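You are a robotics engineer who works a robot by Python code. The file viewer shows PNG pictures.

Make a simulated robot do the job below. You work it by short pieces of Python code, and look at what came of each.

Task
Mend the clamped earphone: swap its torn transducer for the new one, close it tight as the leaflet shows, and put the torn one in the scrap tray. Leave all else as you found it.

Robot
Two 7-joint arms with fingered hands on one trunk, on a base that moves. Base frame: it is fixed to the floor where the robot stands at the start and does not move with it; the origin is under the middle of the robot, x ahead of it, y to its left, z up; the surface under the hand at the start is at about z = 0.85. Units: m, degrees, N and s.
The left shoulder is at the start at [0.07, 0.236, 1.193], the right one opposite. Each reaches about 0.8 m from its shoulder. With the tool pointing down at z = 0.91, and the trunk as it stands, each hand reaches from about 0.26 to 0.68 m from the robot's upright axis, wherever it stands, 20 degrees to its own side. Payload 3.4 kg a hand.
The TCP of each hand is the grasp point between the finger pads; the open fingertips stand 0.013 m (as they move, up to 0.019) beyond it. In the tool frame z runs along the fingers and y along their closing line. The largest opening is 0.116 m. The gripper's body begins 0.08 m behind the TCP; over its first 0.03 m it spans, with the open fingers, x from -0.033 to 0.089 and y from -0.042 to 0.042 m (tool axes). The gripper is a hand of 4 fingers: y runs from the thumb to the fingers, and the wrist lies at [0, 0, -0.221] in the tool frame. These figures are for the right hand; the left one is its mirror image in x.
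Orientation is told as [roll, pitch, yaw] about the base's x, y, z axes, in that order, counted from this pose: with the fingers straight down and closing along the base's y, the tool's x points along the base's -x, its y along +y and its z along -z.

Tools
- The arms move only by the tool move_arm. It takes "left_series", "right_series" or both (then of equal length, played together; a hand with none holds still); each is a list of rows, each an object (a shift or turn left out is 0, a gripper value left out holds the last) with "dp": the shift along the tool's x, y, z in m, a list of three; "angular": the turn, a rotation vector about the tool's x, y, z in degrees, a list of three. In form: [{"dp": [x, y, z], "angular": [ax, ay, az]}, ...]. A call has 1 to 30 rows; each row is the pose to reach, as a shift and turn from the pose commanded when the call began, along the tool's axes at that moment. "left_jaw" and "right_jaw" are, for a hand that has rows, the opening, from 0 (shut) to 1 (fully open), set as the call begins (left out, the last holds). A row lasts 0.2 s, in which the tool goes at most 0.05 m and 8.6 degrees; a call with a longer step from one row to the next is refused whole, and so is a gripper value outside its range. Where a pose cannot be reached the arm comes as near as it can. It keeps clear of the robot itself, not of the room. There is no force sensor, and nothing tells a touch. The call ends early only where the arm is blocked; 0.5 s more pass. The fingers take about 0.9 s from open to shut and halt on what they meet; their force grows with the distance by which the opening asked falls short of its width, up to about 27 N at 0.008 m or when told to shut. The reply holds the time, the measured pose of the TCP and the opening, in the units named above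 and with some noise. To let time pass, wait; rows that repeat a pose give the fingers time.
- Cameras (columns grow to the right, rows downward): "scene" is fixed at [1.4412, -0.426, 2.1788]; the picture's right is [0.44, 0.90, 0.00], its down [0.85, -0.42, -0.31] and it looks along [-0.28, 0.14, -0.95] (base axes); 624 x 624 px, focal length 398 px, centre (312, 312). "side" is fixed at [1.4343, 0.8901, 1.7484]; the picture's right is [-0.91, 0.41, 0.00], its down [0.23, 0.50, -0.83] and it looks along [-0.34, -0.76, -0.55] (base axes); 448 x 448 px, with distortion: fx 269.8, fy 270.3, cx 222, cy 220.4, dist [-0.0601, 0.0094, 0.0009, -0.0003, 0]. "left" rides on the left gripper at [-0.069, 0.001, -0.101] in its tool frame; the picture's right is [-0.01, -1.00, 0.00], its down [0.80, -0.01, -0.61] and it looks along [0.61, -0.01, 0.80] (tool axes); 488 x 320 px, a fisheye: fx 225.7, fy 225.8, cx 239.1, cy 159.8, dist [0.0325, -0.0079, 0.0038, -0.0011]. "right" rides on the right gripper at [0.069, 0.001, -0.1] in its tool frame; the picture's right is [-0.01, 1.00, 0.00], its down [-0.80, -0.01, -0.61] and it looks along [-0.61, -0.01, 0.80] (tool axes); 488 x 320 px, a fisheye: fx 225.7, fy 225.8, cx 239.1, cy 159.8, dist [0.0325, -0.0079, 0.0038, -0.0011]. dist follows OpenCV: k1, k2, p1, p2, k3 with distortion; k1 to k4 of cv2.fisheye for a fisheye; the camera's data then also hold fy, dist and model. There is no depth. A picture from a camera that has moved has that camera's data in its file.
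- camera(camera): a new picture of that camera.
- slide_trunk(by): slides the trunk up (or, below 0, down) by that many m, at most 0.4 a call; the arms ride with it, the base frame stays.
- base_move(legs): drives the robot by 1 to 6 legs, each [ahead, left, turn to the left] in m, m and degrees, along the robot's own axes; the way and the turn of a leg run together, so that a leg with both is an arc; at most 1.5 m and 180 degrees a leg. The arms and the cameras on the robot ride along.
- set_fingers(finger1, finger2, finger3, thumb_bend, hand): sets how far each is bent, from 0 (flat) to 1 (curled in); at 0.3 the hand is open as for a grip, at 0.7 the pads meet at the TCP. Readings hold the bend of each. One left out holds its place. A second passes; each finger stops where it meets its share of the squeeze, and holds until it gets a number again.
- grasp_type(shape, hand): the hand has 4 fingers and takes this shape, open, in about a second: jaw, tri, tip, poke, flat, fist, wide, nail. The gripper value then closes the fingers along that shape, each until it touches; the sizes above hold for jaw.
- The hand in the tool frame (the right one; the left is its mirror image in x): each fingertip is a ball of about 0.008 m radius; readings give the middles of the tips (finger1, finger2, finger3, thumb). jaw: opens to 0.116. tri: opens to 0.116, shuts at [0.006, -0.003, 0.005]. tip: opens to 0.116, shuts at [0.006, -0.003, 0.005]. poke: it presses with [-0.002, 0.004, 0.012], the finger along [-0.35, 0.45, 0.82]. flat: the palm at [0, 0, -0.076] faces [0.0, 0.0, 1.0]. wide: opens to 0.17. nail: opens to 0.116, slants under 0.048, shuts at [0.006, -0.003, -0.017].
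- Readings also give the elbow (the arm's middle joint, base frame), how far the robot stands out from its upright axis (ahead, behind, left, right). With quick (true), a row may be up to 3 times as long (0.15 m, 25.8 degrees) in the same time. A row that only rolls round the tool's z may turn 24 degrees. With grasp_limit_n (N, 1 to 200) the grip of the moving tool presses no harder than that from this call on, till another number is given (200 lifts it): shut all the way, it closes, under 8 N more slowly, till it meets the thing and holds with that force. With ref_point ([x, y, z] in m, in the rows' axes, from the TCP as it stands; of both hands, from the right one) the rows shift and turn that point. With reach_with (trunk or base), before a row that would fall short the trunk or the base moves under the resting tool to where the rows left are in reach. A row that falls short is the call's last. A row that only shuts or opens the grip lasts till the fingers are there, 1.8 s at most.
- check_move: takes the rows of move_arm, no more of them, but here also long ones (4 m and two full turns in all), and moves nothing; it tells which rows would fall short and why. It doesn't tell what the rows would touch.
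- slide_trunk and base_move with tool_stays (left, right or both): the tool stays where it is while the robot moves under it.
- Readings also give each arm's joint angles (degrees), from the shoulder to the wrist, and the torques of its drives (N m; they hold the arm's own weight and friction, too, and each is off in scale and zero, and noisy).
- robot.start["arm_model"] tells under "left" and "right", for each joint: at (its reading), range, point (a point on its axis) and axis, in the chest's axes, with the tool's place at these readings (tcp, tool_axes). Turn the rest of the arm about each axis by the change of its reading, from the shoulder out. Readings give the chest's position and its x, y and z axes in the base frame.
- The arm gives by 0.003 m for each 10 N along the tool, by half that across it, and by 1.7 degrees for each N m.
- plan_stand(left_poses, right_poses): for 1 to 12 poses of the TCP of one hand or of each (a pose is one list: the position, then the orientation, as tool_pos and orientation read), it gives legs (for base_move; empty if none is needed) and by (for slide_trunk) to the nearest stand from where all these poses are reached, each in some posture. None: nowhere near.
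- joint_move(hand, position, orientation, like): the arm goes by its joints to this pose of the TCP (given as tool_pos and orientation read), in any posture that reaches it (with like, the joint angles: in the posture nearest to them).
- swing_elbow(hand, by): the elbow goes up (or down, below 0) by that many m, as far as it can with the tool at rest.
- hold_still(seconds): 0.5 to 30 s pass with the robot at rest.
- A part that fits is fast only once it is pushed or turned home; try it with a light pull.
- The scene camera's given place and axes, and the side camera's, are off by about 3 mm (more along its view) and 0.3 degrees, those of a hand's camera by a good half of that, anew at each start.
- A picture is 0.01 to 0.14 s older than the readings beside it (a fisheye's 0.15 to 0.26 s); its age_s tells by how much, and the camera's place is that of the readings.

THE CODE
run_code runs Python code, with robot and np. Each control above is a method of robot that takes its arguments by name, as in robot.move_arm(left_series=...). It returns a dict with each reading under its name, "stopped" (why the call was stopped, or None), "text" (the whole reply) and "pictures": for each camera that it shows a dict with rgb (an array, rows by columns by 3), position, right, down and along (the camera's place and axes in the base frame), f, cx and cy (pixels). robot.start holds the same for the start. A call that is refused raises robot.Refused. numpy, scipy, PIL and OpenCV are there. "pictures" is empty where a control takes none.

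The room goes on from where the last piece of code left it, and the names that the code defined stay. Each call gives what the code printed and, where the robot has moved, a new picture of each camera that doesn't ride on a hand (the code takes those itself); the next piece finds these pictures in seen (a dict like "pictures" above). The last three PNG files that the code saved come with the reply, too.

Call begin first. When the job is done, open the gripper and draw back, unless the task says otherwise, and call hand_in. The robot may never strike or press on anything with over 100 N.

Request:
begin()

```text
The code runs in /workdir/runs/start0.
clock: 0.0
left_tool_pos: [0.3618, 0.309, 1.0915]
left_orientation: [0.0, 0.1, 0.0]
left_opening: 0.116
left_shape: jaw
left_bend: [0.3, 0.3, 0.3, 0.3]
left_fingertips: [[-0.0192, 0.0664, 0.0046], [0.0184, 0.0655, 0.0044], [0.0189, -0.0664, 0.0041], [-0.0189, -0.0656, 0.0051]]
left_joint angles: [67.9, 75.3, -41.7, 124.5, -78.8, 115.1, -40.7]
left_joint torques: [7.11, 2.46, 5.16, -0.83, -0.01, -0.02, 0.04]
left_elbow: [0.1613, 0.4983, 1.1784]
right_tool_pos: [0.4562, -0.098, 1.0294]
right_orientation: [0.1, 0.0, 0.0]
right_opening: 0.116
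right_shape: jaw
right_bend: [0.3, 0.3, 0.3, 0.3]
right_fingertips: [[0.0187, 0.0659, 0.0048], [-0.0193, 0.0658, 0.005], [-0.019, -0.066, 0.0045], [0.019, -0.0657, 0.0051]]
right_joint angles: [71.8, 27.7, -58.1, 101.0, -102.8, 115.1, 155.9]
right_joint torques: [11.2, -1.02, 6.26, 0.24, 0.11, 0.21, -0.01]
right_elbow: [0.3147, -0.3439, 1.1287]
trunk travel left (down, up): [-0.7, 0.24]
robot x, y, heading: [0.0005, 0.0037, -0.1]
stands out: [0.504, 0.263, 0.569, 0.413]
chest position: [0.0028, 0.0013, 1.1937]
chest axes: [[1.0, 0.0, -0.0025], [0.0, 1.0, -0.0008], [0.0025, 0.0008, 1.0]]
at 0 s; pictures: scene, side
```

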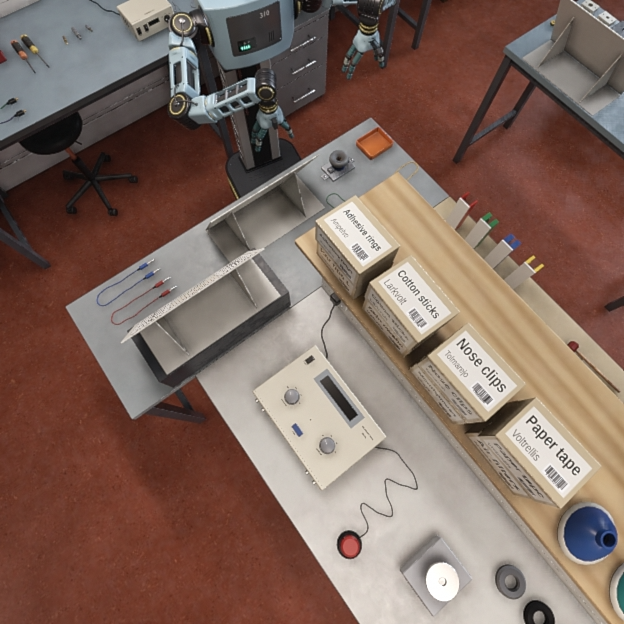

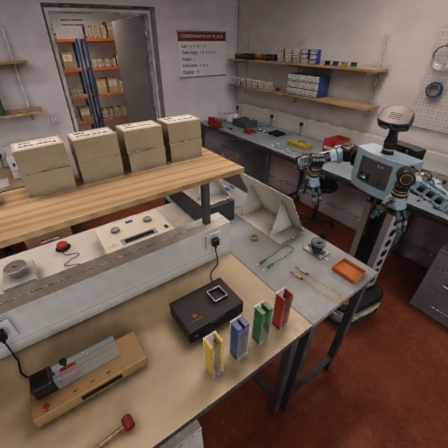

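```python
from PIL import Image
import cv2, os
print(robot.start.keys())
print(robot.start['arm_model'])
def save(rgb,name,scale=1,box=None):
    im=Image.fromarray(np.asarray(rgb).astype(np.uint8))
    if box: im=im.crop(box)
    if scale!=1: im=im.resize((int(im.width*scale),int(im.height*scale)),Image.LANCZOS)
    im.save(name)
l=robot.camera(camera='left'); r=robot.camera(camera='right')
print(l['text'])
print({k:v for k,v in l['pictures']['left'].items() if k!='rgb'})
save(l['pictures']['left']['rgb'],'l.png',2)
save(r['pictures']['right']['rgb'],'r.png',2)
save(robot.start['pictures']['scene']['rgb'],'s.png',4,(190,100,450,320))
```

```text
dict_keys(['stopped', 'text', 'clock', 'left_tool_pos', 'left_orientation', 'left_opening', 'left_shape', 'left_bend', 'left_fingertips', 'left_joint angles', 'left_joint torques', 'left_elbow', 'right_tool_pos', 'right_orientation', 'right_opening', 'right_shape', 'right_bend', 'right_fingertips', 'right_joint angles', 'right_joint torques', 'right_elbow', 'trunk travel left (down, up)', 'robot x, y, heading', 'stands out', 'chest position', 'chest axes', 'pictures', 'arm_model'])
{'left': {'at': [67.89, 75.34, -41.68, 124.53, -78.84, 115.07, -40.67], 'range': [[-66.0, 170.0], [-23.0, 147.0], [-147.0, 147.0], [2.0, 144.0], [-164.0, 164.0], [-115.0, 115.0], [-172.0, 172.0]], 'point': [[0.067, 0.1682, 0.0004], [0.067, 0.2351, 0.0005], [0.0862, 0.3145, -0.0072], [0.1563, 0.4949, -0.0122], [0.2332, 0.4482, 0.0342], [0.3547, 0.3064, 0.122], [0.355, 0.3064, 0.067]], 'axis': [[0.0, -1.0, -0.0008], [0.374, -0.0008, 0.9274], [-0.2347, -0.9675, 0.0938], [0.4214, -0.1883, -0.8871], [-0.5887, 0.6873, -0.4255], [0.7584, 0.6518, 0.0037], [-0.0041, -0.0009, 1.0]], 'slides': [False, False, False, False, False, False, False], 'tcp': [0.3556, 0.3066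, -0.0994], 'tool_axes': [[-1.0, -0.0001, -0.0041], [-0.0001, 1.0, 0.0009], [0.0041, 0.0009, -1.0]]}, 'right': {'at': [71.78, 27.67, -58.07, 101.03, -102.81, 115.12, 155.92], 'range': [[-66.0, 170.0], [-23.0, 147.0], [-147.0, 147.0], [2.0, 144.0], [-164.0, 164.0], [-115.0, 115.0], [-172.0, 172.0]], 'point': [[0.067, -0.1702, 0.0001], [0.067, -0.2371, 0.0001], [0.1361, -0.2752, -0.0225], [0.3127, -0.3425, -0.0643], [0.3751, -0.2712, -0.0285], [0.451, -0.1007, 0.0596], [0.4512, -0.1007, 0.0046]], 'axis': [[0.0, -1.0, -0.0008], [-0.3102, 0.0008, -0.9507], [0.8419, -0.4642, -0.2751], [0.0297, -0.4692, 0.8826], [0.3677, 0.8262, 0.4268], [-0.9129, 0.4081, -0.0035], [0.0042, 0.0009, -1.0]], 'slides': [False, False, False, False, False, False, False], 'tcp': [0.4519, -0.1005, -0.1618], 'tool_axes': [[-1.0, 0.0001, -0.0042], [0.0001, 1.0, 0.0009], [0.0042, 0.0009, -1.0]]}}
taken
{'position': array([0.4296, 0.3086, 1.1918]), 'right': array([ 0.0083, -1.    ,  0.0021]), 'down': array([-0.7944, -0.0054,  0.6074]), 'along': array([-0.6074, -0.0067, -0.7943]), 'f': 225.7, 'cx': 239.1, 'cy': 159.8, 'fy': 225.8, 'dist': array([ 0.0325, -0.0079,  0.0038, -0.0011]), 'model': 'fisheye', 'age_s': 0.216}
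at 0 s; pictures: l.png, r.png, s.png
```

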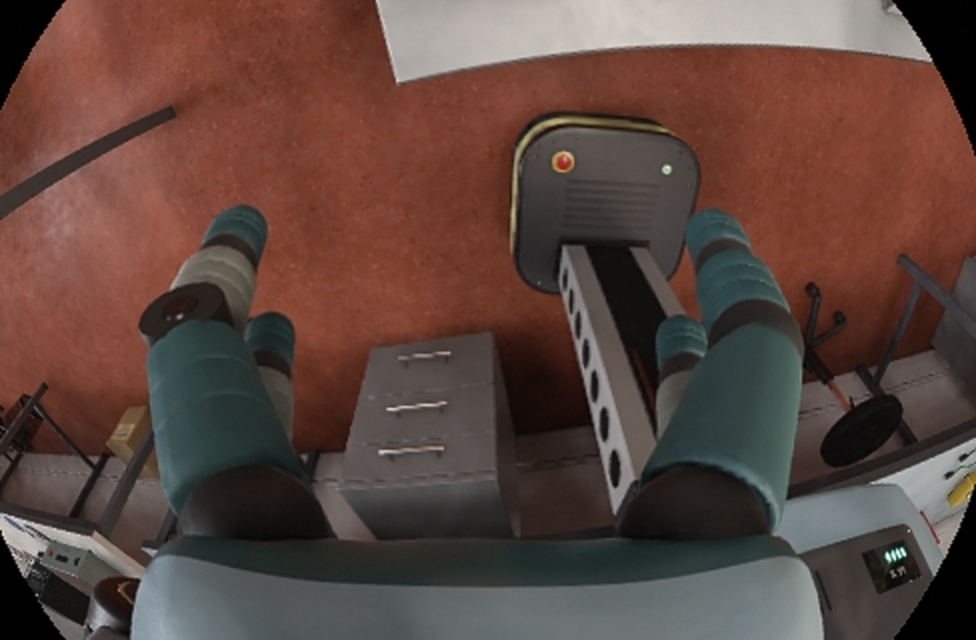

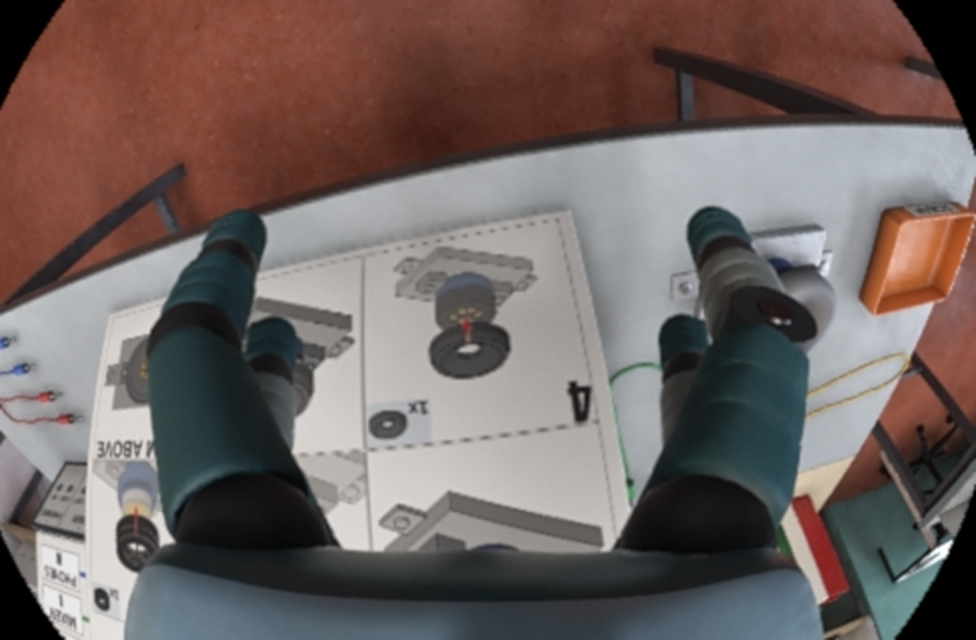

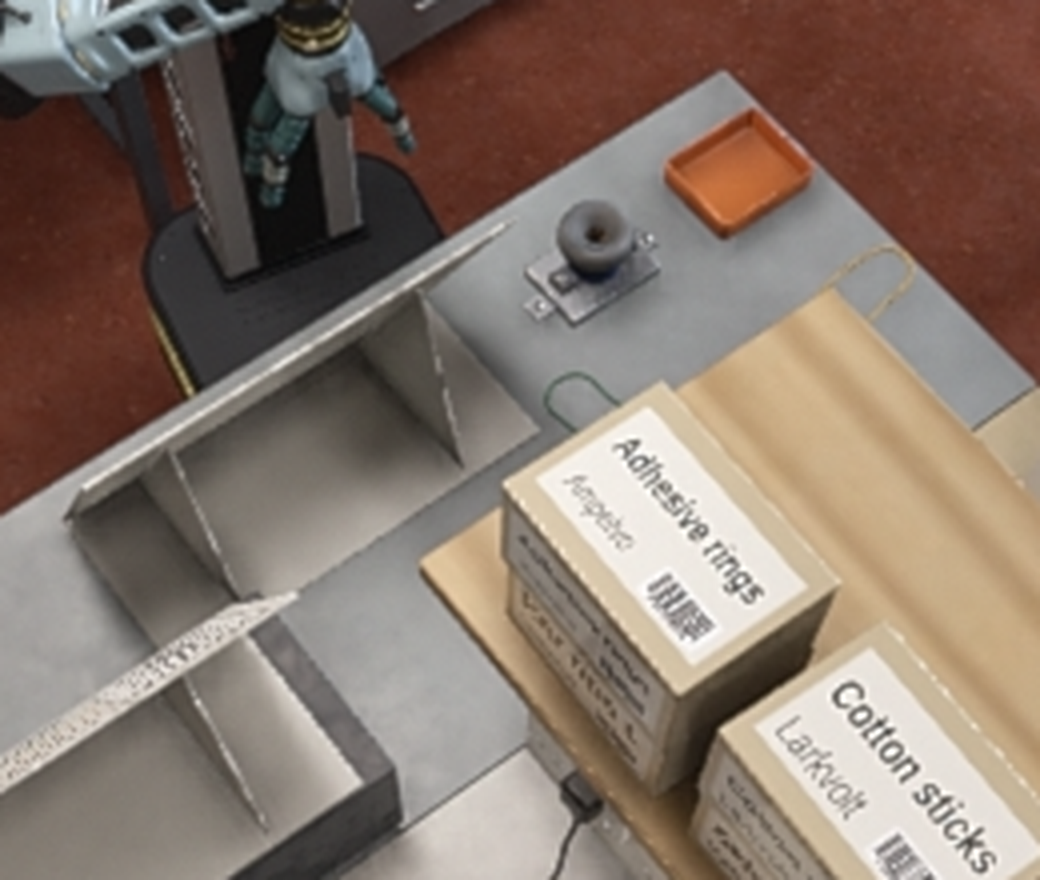

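```python
from scipy.spatial.transform import Rotation as Rot
R0=np.diag([-1.,1,-1])
def ori2R(o): return Rot.from_euler('xyz',o,degrees=True).as_matrix()@R0
def R2ori(R): return Rot.from_matrix(R@R0.T).as_euler('xyz',degrees=True)
S={'last':robot.start}
def upd(r):
    if 'left_tool_pos' in r: S['last']=r
    return r
def pose(h):
    r=S['last']; return np.array(r[h+'_tool_pos']), ori2R(r[h+'_orientation'])
def ray(p,u,v):
    fx=p['f']; fy=p.get('fy',fx)
    K=np.array([[fx,0,p['cx']],[0,fy,p['cy']],[0,0,1.]])
    pt=np.array([[[u,v]]],float)
    if p.get('model')=='fisheye':
        x=(u-p['cx'])/fx;y=(v-p['cy'])/fy; td=np.hypot(x,y); t=td; k=p['dist']
        for _ in range(20):
            t=td/(1+k[0]*t**2+k[1]*t**4+k[2]*t**6+k[3]*t**8)
        d=np.array([np.sin(t)*x/max(td,1e-9),np.sin(t)*y/max(td,1e-9),np.cos(t)])
    elif 'dist' in p:
        x,y=cv2.undistortPoints(pt,K,np.array(p['dist']))[0,0]; d=np.array([x,y,1])
    else: d=np.array([(u-p['cx'])/fx,(v-p['cy'])/fy,1])
    w=d[0]*np.array(p['right'])+d[1]*np.array(p['down'])+d[2]*np.array(p['along'])
    return np.array(p['position']),w/np.linalg.norm(w)
def proj(p,X):
    X=np.atleast_2d(X)-np.array(p['position'])
    c=np.stack([X@np.array(p['right']),X@np.array(p['down']),X@np.array(p['along'])],-1)
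    fx=p['f']; fy=p.get('fy',fx)
    if p.get('model')=='fisheye':
        rr=np.hypot(c[:,0],c[:,1]); t=np.arctan2(rr,c[:,2]);k=p['dist']
        td=t*(1+k[0]*t**2+k[1]*t**4+k[2]*t**6+k[3]*t**8)
        return np.stack([p['cx']+fx*td*c[:,0]/np.maximum(rr,1e-12),p['cy']+fy*td*c[:,1]/np.maximum(rr,1e-12)],-1)
    x=c[:,0]/c[:,2];y=c[:,1]/c[:,2]
    if 'dist' in p:
        k1,k2,p1,p2,k3=p['dist']; r2=x*x+y*y; f=1+k1*r2+k2*r2**2+k3*r2**3
        x,y=x*f+2*p1*x*y+p2*(r2+2*x*x), y*f+p1*(r2+2*y*y)+2*p2*x*y
    return np.stack([p['cx']+fx*x,p['cy']+fy*y],-1)
def onz(p,u,v,z):
    o,d=ray(p,u,v); return o+d*(z-o[2])/d[2]
def tri(*obs):
    A=np.zeros((3,3));b=np.zeros(3);rs=[]
    for p,u,v in obs:
        o,d=ray(p,u,v);M=np.eye(3)-np.outer(d,d);A+=M;b+=M@o;rs.append((o,M))
    X=np.linalg.solve(A,b)
    return X,[round(float(np.linalg.norm(M@(X-o))),4) for o,M in rs]
np.set_printoptions(precision=4,suppress=True)
sc0=robot.start['pictures']['scene']; sd0=robot.start['pictures']['side']
save(sd0['rgb'],'sd.png',6,(200,150,390,320))
save(sc0['rgb'],'s.png',4,(60,190,330,430))
for n,(u,v) in dict(tray=(375,142),ear=(338,168),corner=(371,118),c2=(67,307),c3=(133,418),l1=(207,232),l2=(325,207)).items(): print(n,onz(sc0,u,v,0.85))
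```

```text
tray [0.5062 0.315  0.85  ]
ear [0.5529 0.1214 0.85  ]
corner [0.3912 0.3591 0.85  ]
c2 [ 0.6556 -1.005   0.85  ]
c3 [ 1.1215 -0.9138  0.85  ]
l1 [ 0.5931 -0.4525  0.85  ]
l2 [ 0.6903 -0.0051  0.85  ]
at 0 s; pictures: sd.png, s.png
```

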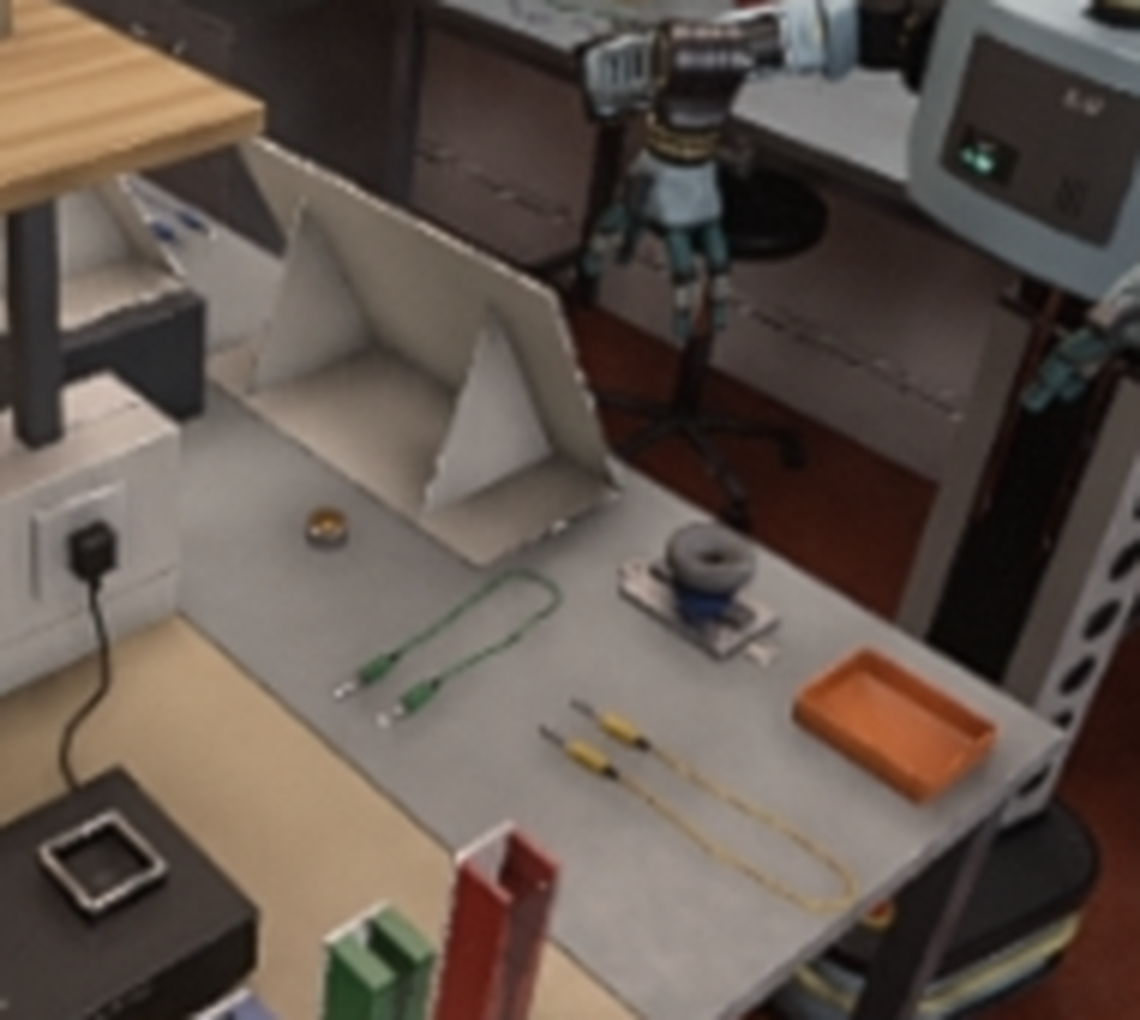

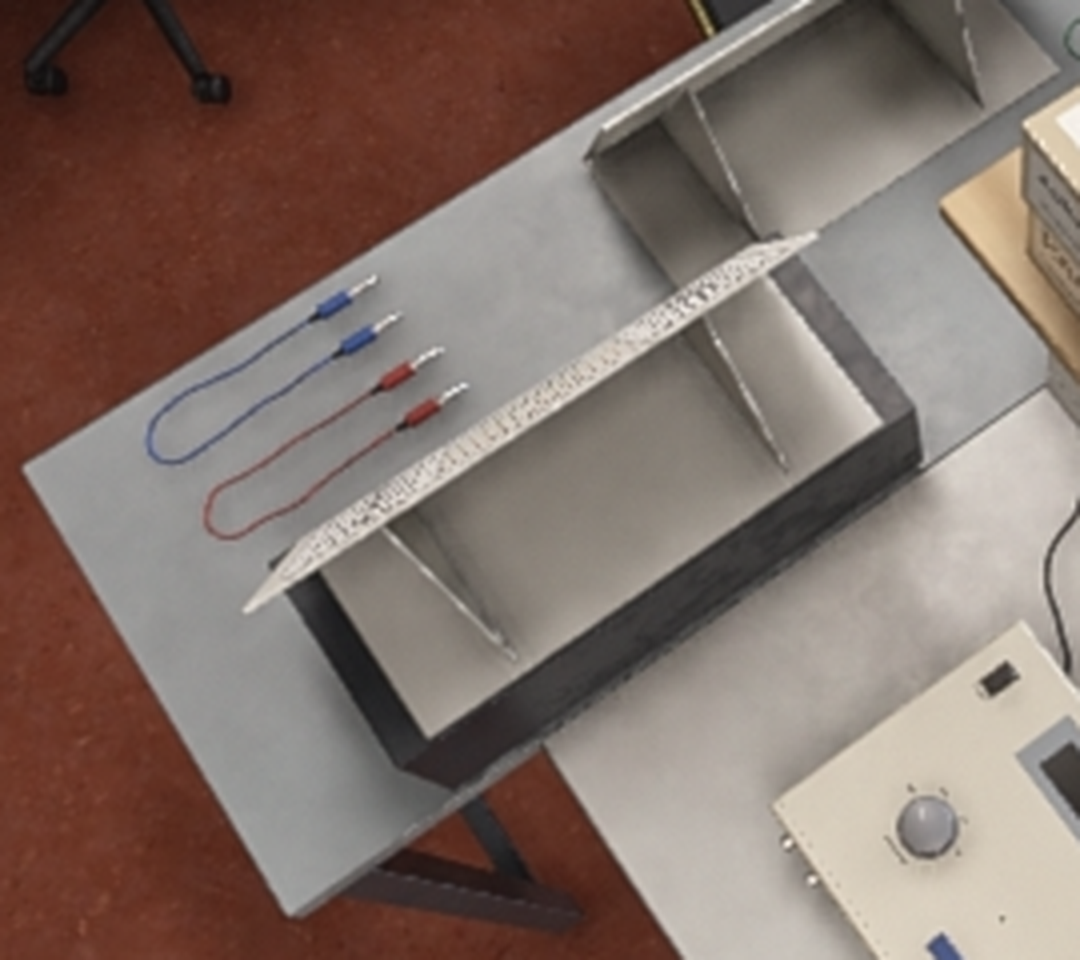

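```python
def sdp(u,v): return (sd0,200+u/6-0.5,150+v/6-0.5)
def scp(u,v): return (sc0,190+u/4-0.5,100+v/4-0.5)
print('leaf top L',tri(scp(515,218),sdp(553,292)))
print('leaf top R',tri(scp(78,490),sdp(248,138)))
print('leaf base back L',tri(scp(540,430),sdp(482,565)))
print('cushion',tri(scp(596,232),sdp(712,553)))
print('table corner',tri(scp(724,70),sdp(1085,735)))
print('tray corner',tri(scp(752,108),sdp(994,732)))
print('shelf corner',tri(scp(420,565),sdp(262,105)))
print('new',onz(*sdp(327,525),0.855))
print('leaf bottom L',onz(*sdp(620,490),0.85))
```

```text
leaf top L (array([ 0.6499, -0.0188,  1.1129]), [0.0021, 0.0021])
leaf top R (array([ 0.7152, -0.4287,  1.0952]), [0.0038, 0.0038])
leaf base back L (array([ 0.6897, -0.0073,  0.853 ]), [0.0013, 0.0013])
cushion (array([0.5519, 0.1197, 0.9123]), [0.0006, 0.0006])
table corner (array([0.3712, 0.3686, 0.8421]), [0.0066, 0.0066])
tray corner (array([0.4571, 0.3502, 0.8701]), [0.0002, 0.0002])
shelf corner (array([ 0.8791, -0.2179,  1.2052]), [0.0651, 0.0651])
new [ 0.7855 -0.1139  0.855 ]
leaf bottom L [ 0.4996 -0.0512  0.85  ]
at 0 s; pictures: none, as the robot has not moved
```

```python
from scipy.spatial.transform import Slerp
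cmd={h:pose(h) for h in ('left','right')}
def sync(h): cmd[h]=pose(h)
def rows_to(h,wps,step=0.03,astep=7.0,start=None):
    p0,Rs=cmd[h] if start is None else start
    rows=[];pp,Rp=p0,Rs
    for p,R in wps:
        p=np.array(p,float)
        ang=np.degrees(Rot.from_matrix(Rp.T@R).magnitude())
        n=max(1,int(np.ceil(np.linalg.norm(p-pp)/step-1e-6)),int(np.ceil(ang/astep-1e-6)))
        rv=Rot.from_matrix(Rp.T@R).as_rotvec()
        for i in range(1,n+1):
            t=i/n; rows.append((pp+(p-pp)*t,Rp@Rot.from_rotvec(rv*t).as_matrix()))
        pp,Rp=p,R
    return rows
def rel(base,rows):
    p0,Rs=base
    return [{'dp':(Rs.T@(p-p0)).tolist(),'angular':Rot.from_matrix(Rs.T@R).as_rotvec(degrees=True).tolist()} for p,R in rows]
def show(h,r=None):
    r=r or S['last']
    print(h,'t',r['clock'],'pos',r[h+'_tool_pos'],'ori',r[h+'_orientation'],'open',r[h+'_opening'],'q',r[h+'_joint angles'],'stop',r['stopped'])
def play(h,rows,jaw=None,verbose=True,**kw):
    for i in range(0,len(rows),30):
        ch=rows[i:i+30]
        a={h+'_series':rel(cmd[h],ch)}
        if jaw is not None: a[h+'_jaw']=jaw
        r=upd(robot.move_arm(**a,**kw))
        cmd[h]=ch[-1]
        p,R=pose(h)
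        err=np.linalg.norm(p-ch[-1][0]); ae=np.degrees(Rot.from_matrix(R.T@ch[-1][1]).magnitude())
        if r['stopped'] or err>0.008 or ae>4:
            print('!! short',err,ae,r['text'][-600:] if r['stopped'] else [x for x in r['text'].split('\n') if not x.startswith(('left_','right_'))]); sync(h); break
    if verbose: show(h)
    return r
def go(h,p=None,o=None,step=0.03,astep=7.0,jaw=None,**kw):
    if p is None: p=cmd[h][0]
    R=cmd[h][1] if o is None else (ori2R(o) if np.ndim(o)==1 else o)
    return play(h,rows_to(h,[(p,R)],step,astep),jaw=jaw,**kw)
def chk(h,wps):
    wps=[(np.array(p,float),ori2R(o) if np.ndim(o)==1 else o) for p,o in wps]
    r=robot.check_move(**{h+'_series':rel(cmd[h],wps)}); print(r['text']); return r
P={}
def shot(h,name,scale=2,rot=True):
    r=robot.camera(camera=h); p=r['pictures'][h]; P[name]=p
    im=p['rgb']
    if rot: im=im[::-1,::-1]
    save(im,name+'.png',scale); return p
print(ori2R([0,-45,9]))
chk('right',[([0.40,-0.2,1.1],[0,-20,5]),([0.42,-0.27,1.13],[0,-45,9])])
```

```text
[[-0.6984 -0.1564  0.6984]
 [-0.1106  0.9877  0.1106]
 [-0.7071  0.     -0.7071]]
right hand would fall short: row 2 (row 2: joint 4 at its end (1 is at the shoulder); short by 0.016 m and 6.0 degrees; the last pose is in reach with the trunk moved by -0.05 m; with reach_with the robot looks for a place from which the rows are in reach)
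right fingertips at the last pose, as now bent (base frame): [[0.4, -0.208, 1.114], [0.426, -0.204, 1.14], [0.447, -0.334, 1.141], [0.42, -0.338, 1.114]]
at 0 s; pictures: scene, side
```

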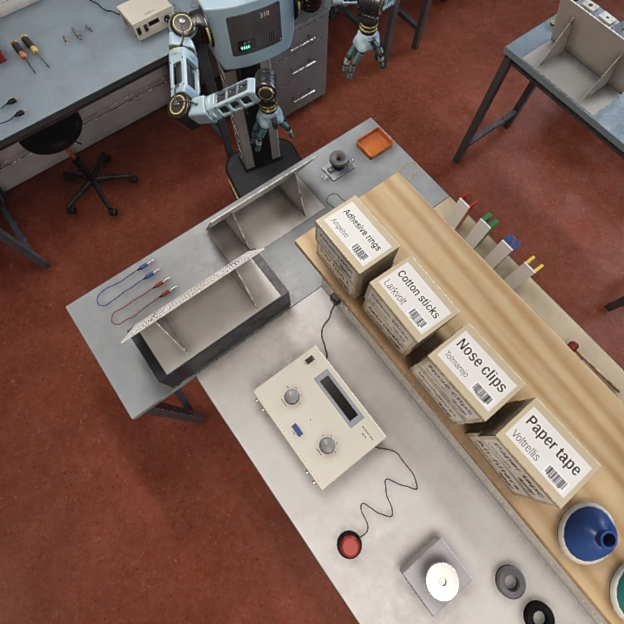

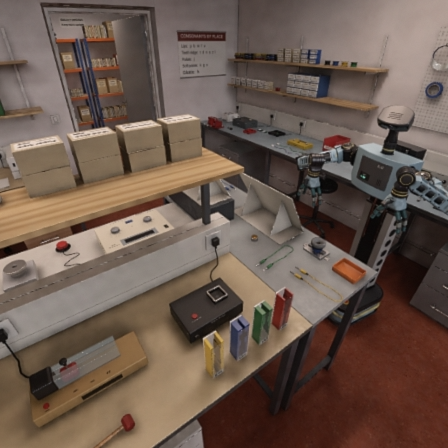

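```python
go('right',[0.45,-0.18,1.10],[0,-15,5])
go('right',[0.48,-0.26,1.11],[0,-42,9])
upd(robot.grasp_type(shape='wide',hand='right'))
shot('right','leaf1',2.5)
```

```text
right t 2.1 pos [0.4514, -0.182, 1.0991] ori [-0.2, -14.9, 5.0] open 0.116 q [88.0, 52.4, -65.7, 118.4, -93.7, 103.2, 148.6] stop None
right t 3.6 pos [0.4803, -0.2632, 1.1106] ori [-0.2, -41.8, 9.0] open 0.116 q [78.4, 82.3, -60.9, 134.5, -107.9, 73.1, 135.1] stop None
at 4 s; pictures: scene, side, leaf1.png
```

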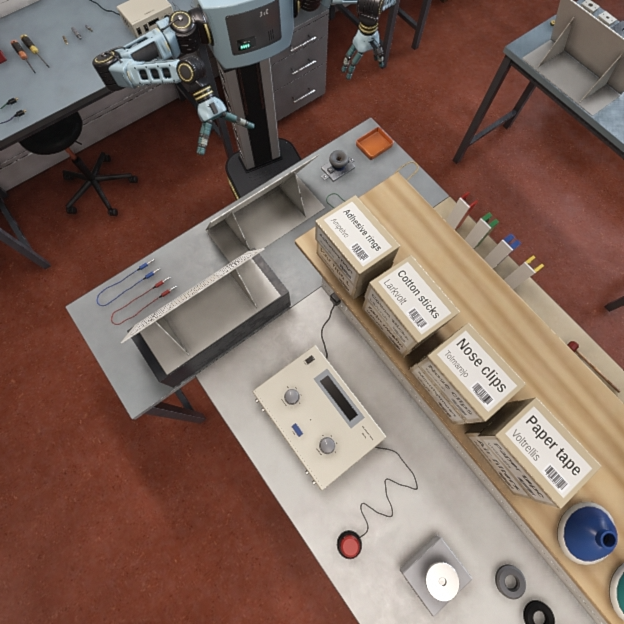

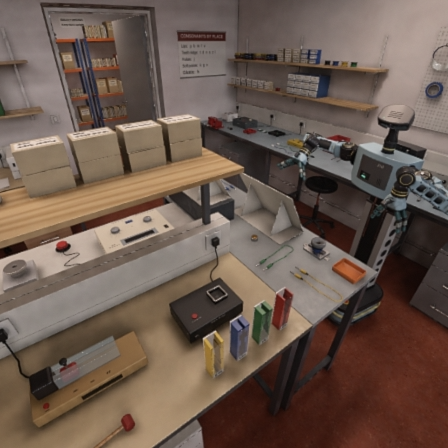

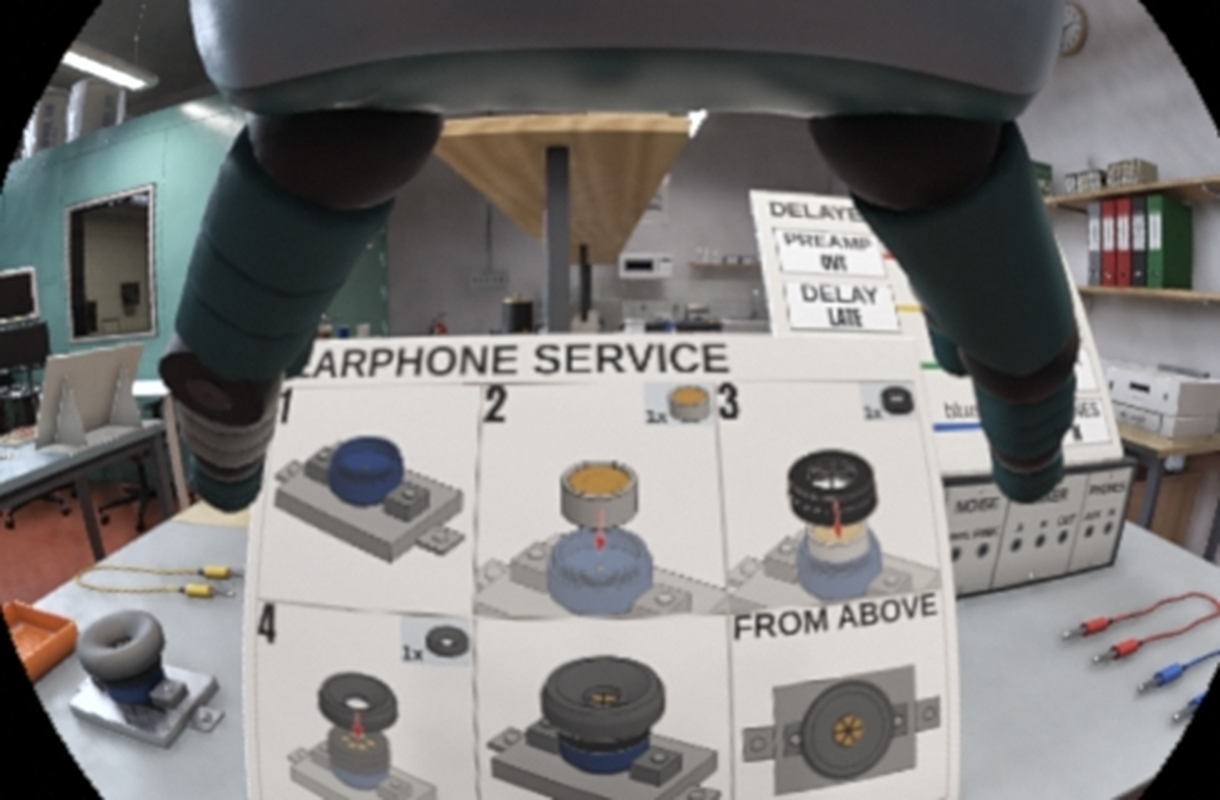

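```python
C=np.array([0.61,-0.24,0.98]); n=np.array([-0.855,-0.138,0.5]); n/=np.linalg.norm(n)
eu=np.array([0.159,-0.987,0]); ev=np.cross(n,eu); print(ev)
def rectify(p,O,eu,ev,ur,vr,res):
    us=np.arange(ur[0],ur[1],res); vs=np.arange(vr[1],vr[0],-res)
    U,V=np.meshgrid(us,vs); X=O+U[...,None]*eu+V[...,None]*ev
    uv=proj(p,X.reshape(-1,3)).reshape(U.shape+(2,)).astype(np.float32)
    return cv2.remap(np.ascontiguousarray(p['rgb']),uv[...,0],uv[...,1],cv2.INTER_CUBIC)
Rl=ori2R([0,-30,9]); off=Rl@np.array([0.069,0,-0.1])
outs=[]
for i,(u,v) in enumerate([(0.07,0.05),(0.0,-0.06)]):
    cam=C+u*eu+v*ev+0.19*n-0.02*ev
    t=cam-off; print(t,(t-C)@n)
    go('right',t,Rl)
    robot.hold_still(seconds=0.5)
    p=robot.camera(camera='right')['pictures']['right']; P['leaf%d'%(i+2)]=p
    save(rectify(p,C,eu,ev,(-0.22,0.22),(-0.17,0.17),0.00035),'leaf%d.png'%(i+2))
```

```text
[0.4935 0.0795 0.8658]
[ 0.5819 -0.3158  1.0489] 0.06891594656666276
right t 6.3 pos [0.5806, -0.3182, 1.0495] ori [0.0, -29.9, 8.7] open 0.1702 q [75.7, 65.4, -64.7, 100.6, -106.0, 75.7, 114.8] stop None
[ 0.5165 -0.2554  0.9536] 0.06889767719694523
right t 8.5 pos [0.5179, -0.2565, 0.9538] ori [0.0, -30.1, 9.2] open 0.1702 q [64.9, 69.7, -72.2, 119.4, -120.8, 66.3, 133.9] stop None
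at 9 s; pictures: scene, side, leaf2.png, leaf3.png
```

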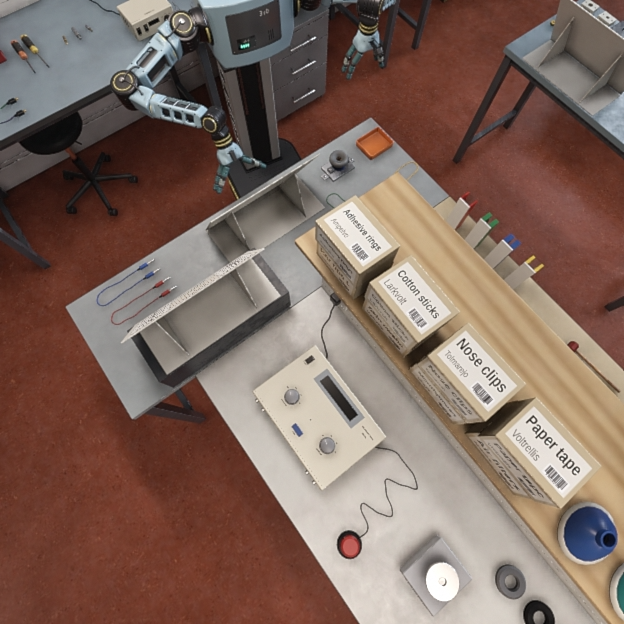

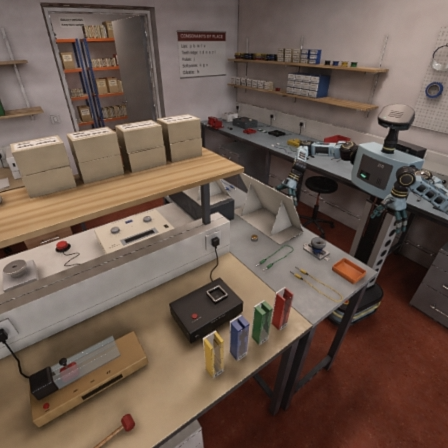

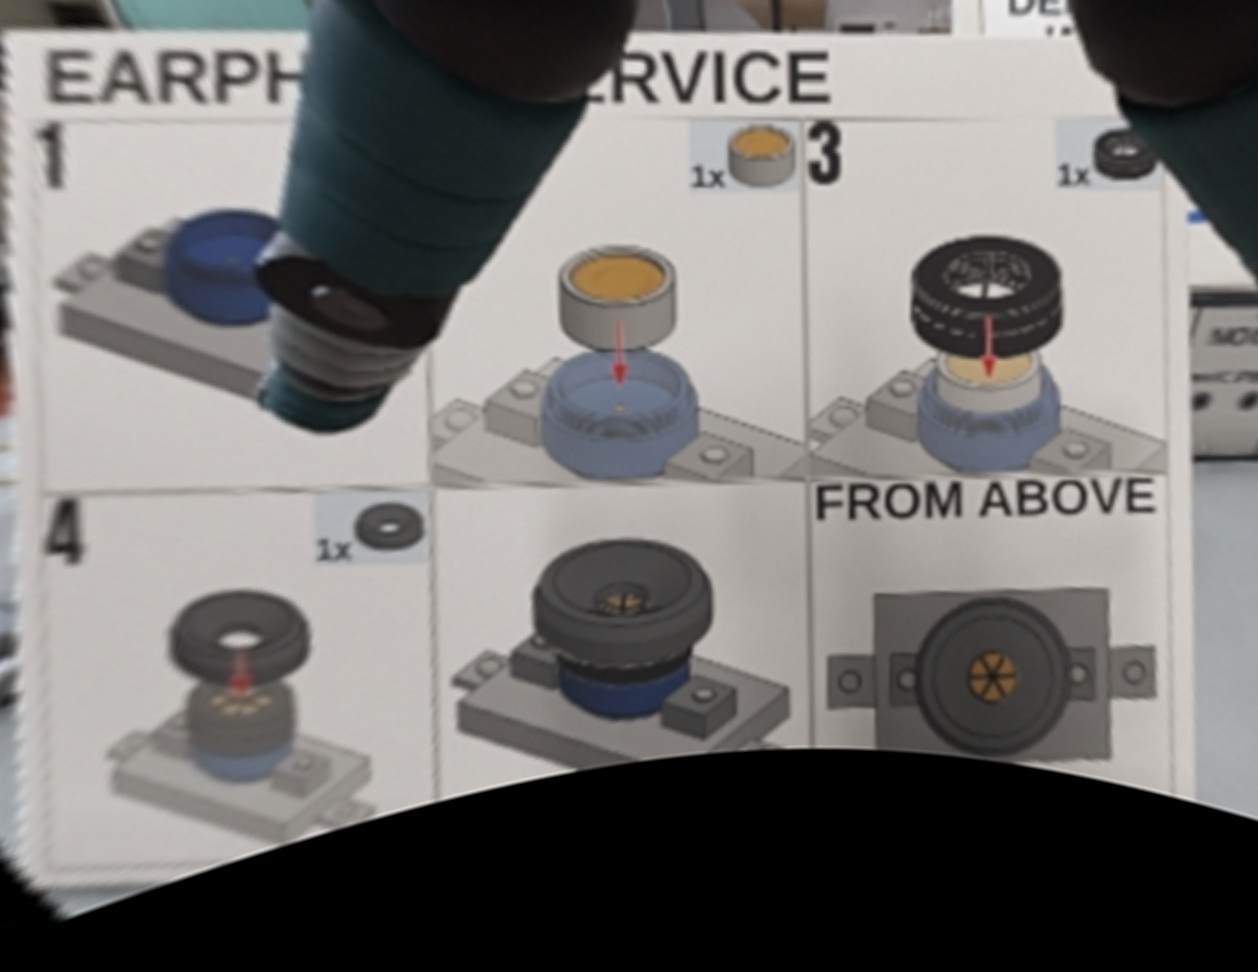

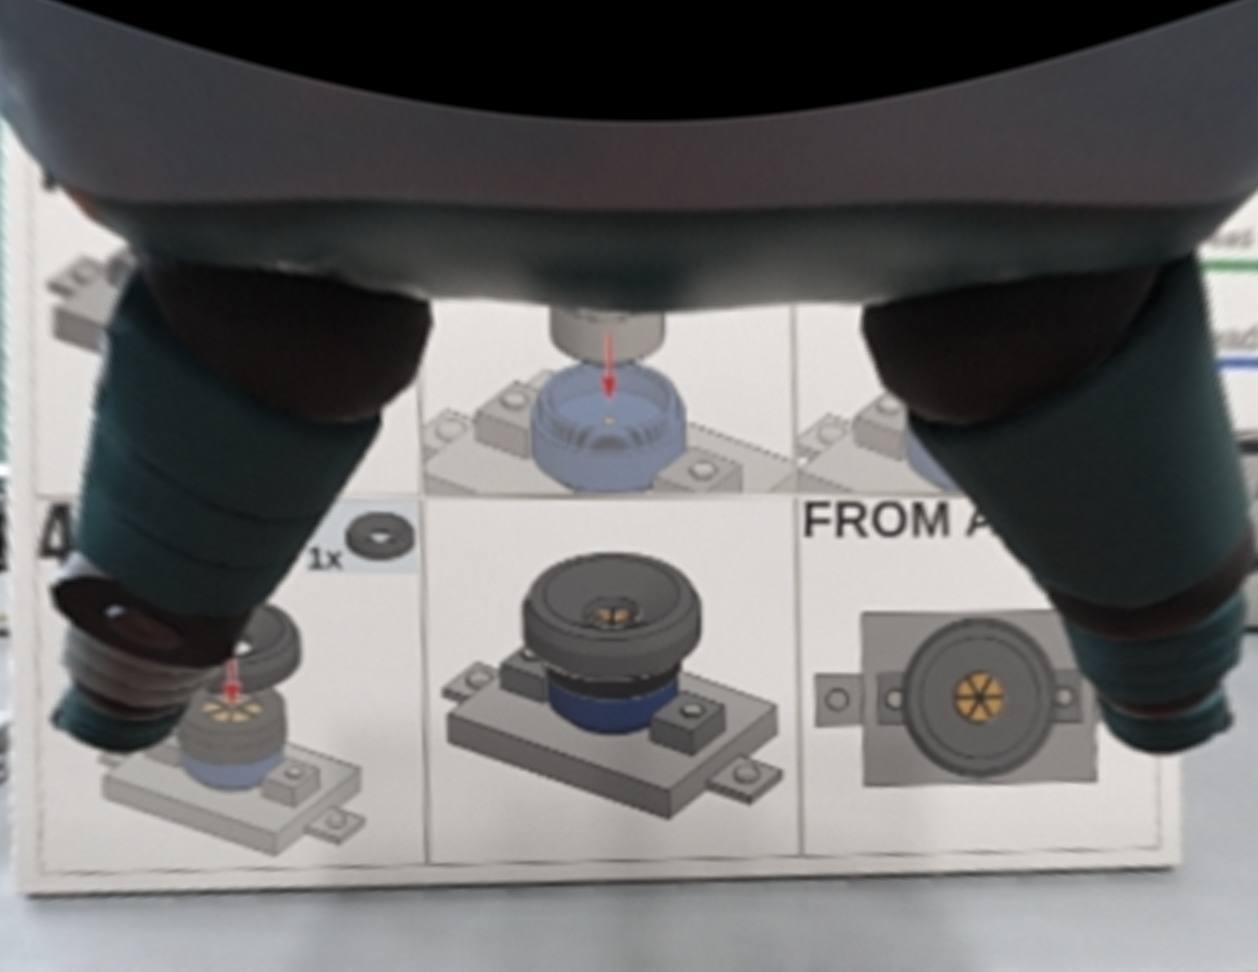

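```python
go('right',[0.46,-0.22,1.05],[0,-20,9])
upd(robot.grasp_type(shape='jaw',hand='right'))
go('right',[0.45,-0.05,1.06],[0,-10,9])
chk('right',[([0.50,0.10,1.02],[0,-10,9]),([0.552,0.12,0.98],[0,0,9]),([0.552,0.12,0.90],[0,0,9])])
```

```text
right t 10.3 pos [0.4606, -0.223, 1.0514] ori [-0.3, -20.0, 9.0] open 0.1702 q [77.1, 64.7, -64.0, 125.1, -101.8, 91.8, 138.4] stop None
right t 13.1 pos [0.4488, -0.0498, 1.0613] ori [-0.3, -9.8, 9.0] open 0.1151 q [85.5, 27.0, -71.7, 106.5, -99.0, 103.4, 157.5] stop None
right hand would fall short: row 2, 3 (row 2: joint 2 at its end (1 is at the shoulder); short by 0.015 m and 2.0 degrees; no clear posture reaches the last pose from here; it does with the base 0.1 m ahead and 0.0 to the left; it does with the tool turned by [24.0, -18.0, 0.0] degrees about the base axes; with reach_with the robot looks for a place from which the rows are in reach)
right fingertips at the last pose, as now bent (base frame): [[0.523, 0.18, 0.895], [0.56, 0.186, 0.895], [0.581, 0.056, 0.895], [0.543, 0.05, 0.896]]
at 13 s; pictures: scene, side
```

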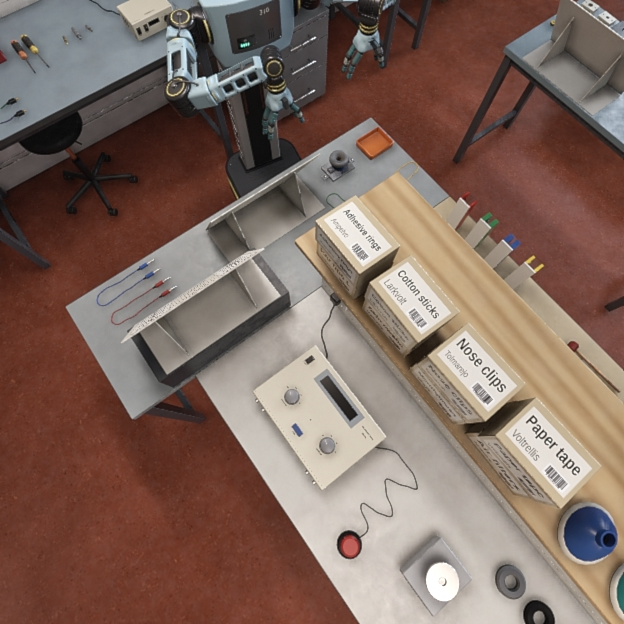

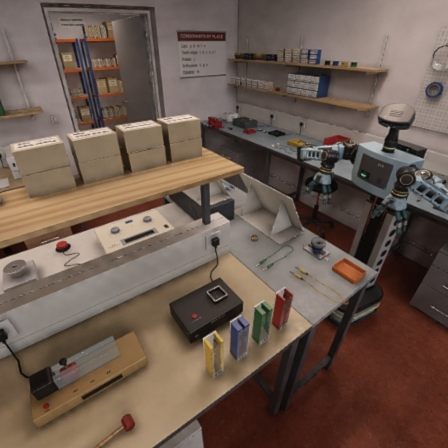

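```python
for nme,(u,v,z) in dict(desk2leg=(457,161,0),desk2corner=(505,48,0.8),drawer=(325,92,0),drawer2=(283,117,0),basefront=(300,160,0.2)).items(): print(nme,onz(sc0,u,v,z))
print('shelf corner R',tri((sc0,295,241),(sd0,200,137)))
print('shelf corner L',tri((sc0,397.5,172),(sd0,243.5,167.5)))
print('post bottom',onz(sd0,206,224,1.0), 'wall top corner',onz(sd0,229.5,221,1.0),'wall bottom',onz(sd0,229.5,252,0.85))
for u,v in [(318,360),(283,407),(343,350)]: print('leg',onz(sd0,u,v,0))
save(seen['side']['rgb'],'sd.png',4,(180,100,448,430))
```

```text
desk2leg [0.2781 1.2004 0.    ]
desk2corner [0.266 1.145 0.8  ]
drawer [-0.6232  0.68    0.    ]
drawer2 [-0.5522  0.3226  0.    ]
basefront [-0.0319  0.2109  0.2   ]
shelf corner R (array([ 1.0282, -0.2705,  1.3842]), [0.0116, 0.0116])
shelf corner L (array([0.9605, 0.0437, 1.3486]), [0.0007, 0.0007])
post bottom [ 1.0527 -0.1406  1.    ] wall top corner [ 0.9359 -0.1167  1.    ] wall bottom [ 0.9602 -0.061   0.85  ]
leg [0.4561 0.2868 0.    ]
leg [0.8322 0.425  0.    ]
leg [0.251 0.306 0.   ]
at 13 s; pictures: sd.png
```

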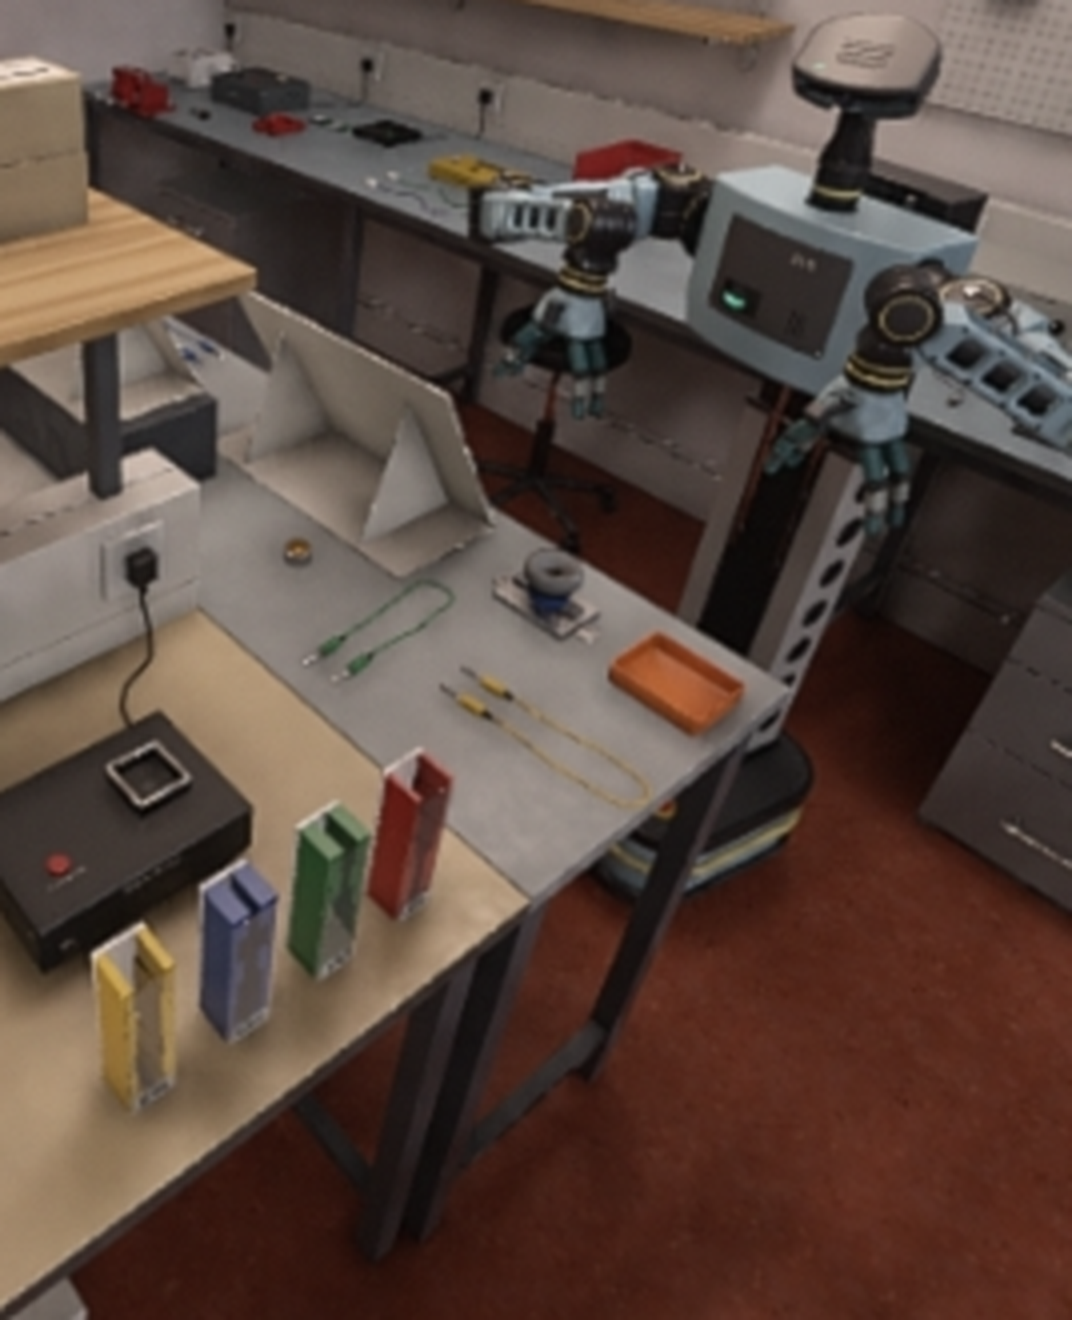

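```python
r=upd(robot.base_move(legs=[[0.0,0.12,0],[0.07,0.14,0]])); print(r['text']); sync('left');sync('right')
go('right',[0.53,0.118,1.02],[0,0,9])
robot.hold_still(seconds=0.5)
shot('right','e1',2.5)
```

```text
clock: 16.1
left_tool_pos: [0.4297, 0.5681, 1.092]
left_orientation: [-0.1, 0.1, 0.1]
left_opening: 0.116
left_shape: jaw
left_bend: [0.3, 0.3, 0.3, 0.3]
left_fingertips: [[-0.0192, 0.0664, 0.0046], [0.0184, 0.0655, 0.0044], [0.0189, -0.0664, 0.0041], [-0.0189, -0.0656, 0.0051]]
left_joint angles: [63.1, 75.5, -38.5, 125.4, -80.3, 114.3, -41.0]
left_joint torques: [6.5, 3.5, 5.43, -1.32, -0.11, -0.12, 0.02]
left_elbow: [0.2267, 0.7576, 1.1824]
right_tool_pos: [0.5196, 0.2087, 1.0609]
right_orientation: [-0.2, -9.9, 9.1]
right_opening: 0.1151
right_shape: jaw
right_bend: [0.3, 0.3, 0.3, 0.31]
right_fingertips: [[0.0198, 0.0658, 0.0057], [-0.0186, 0.0657, 0.0048], [-0.0192, -0.0665, 0.0055], [0.0181, -0.0657, 0.0036]]
right_joint angles: [85.5, 27.1, -71.6, 106.7, -99.0, 103.3, 157.5]
right_joint torques: [10.9, -1.58, 6.53, -1.21, -0.06, 0.15, -0.02]
right_elbow: [0.3969, -0.0777, 1.1909]
trunk travel left (down, up): [-0.71, 0.23]
robot x, y, heading: [0.0721, 0.2592, 0.2]
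stands out: [0.489, 0.263, 0.569, 0.401]
chest position: [0.0711, 0.259, 1.2023]
chest axes: [[1.0, 0.0013, -0.0021], [-0.0013, 1.0, -0.0003], [0.0021, 0.0003, 1.0]]
right t 17.6 pos [0.5289, 0.1173, 1.0178] ori [0.2, 0.2, 9.3] open 0.1151 q [79.9, 40.2, -71.4, 104.3, -94.4, 103.4, 143.0] stop None
at 18 s; pictures: scene, side, e1.png
```

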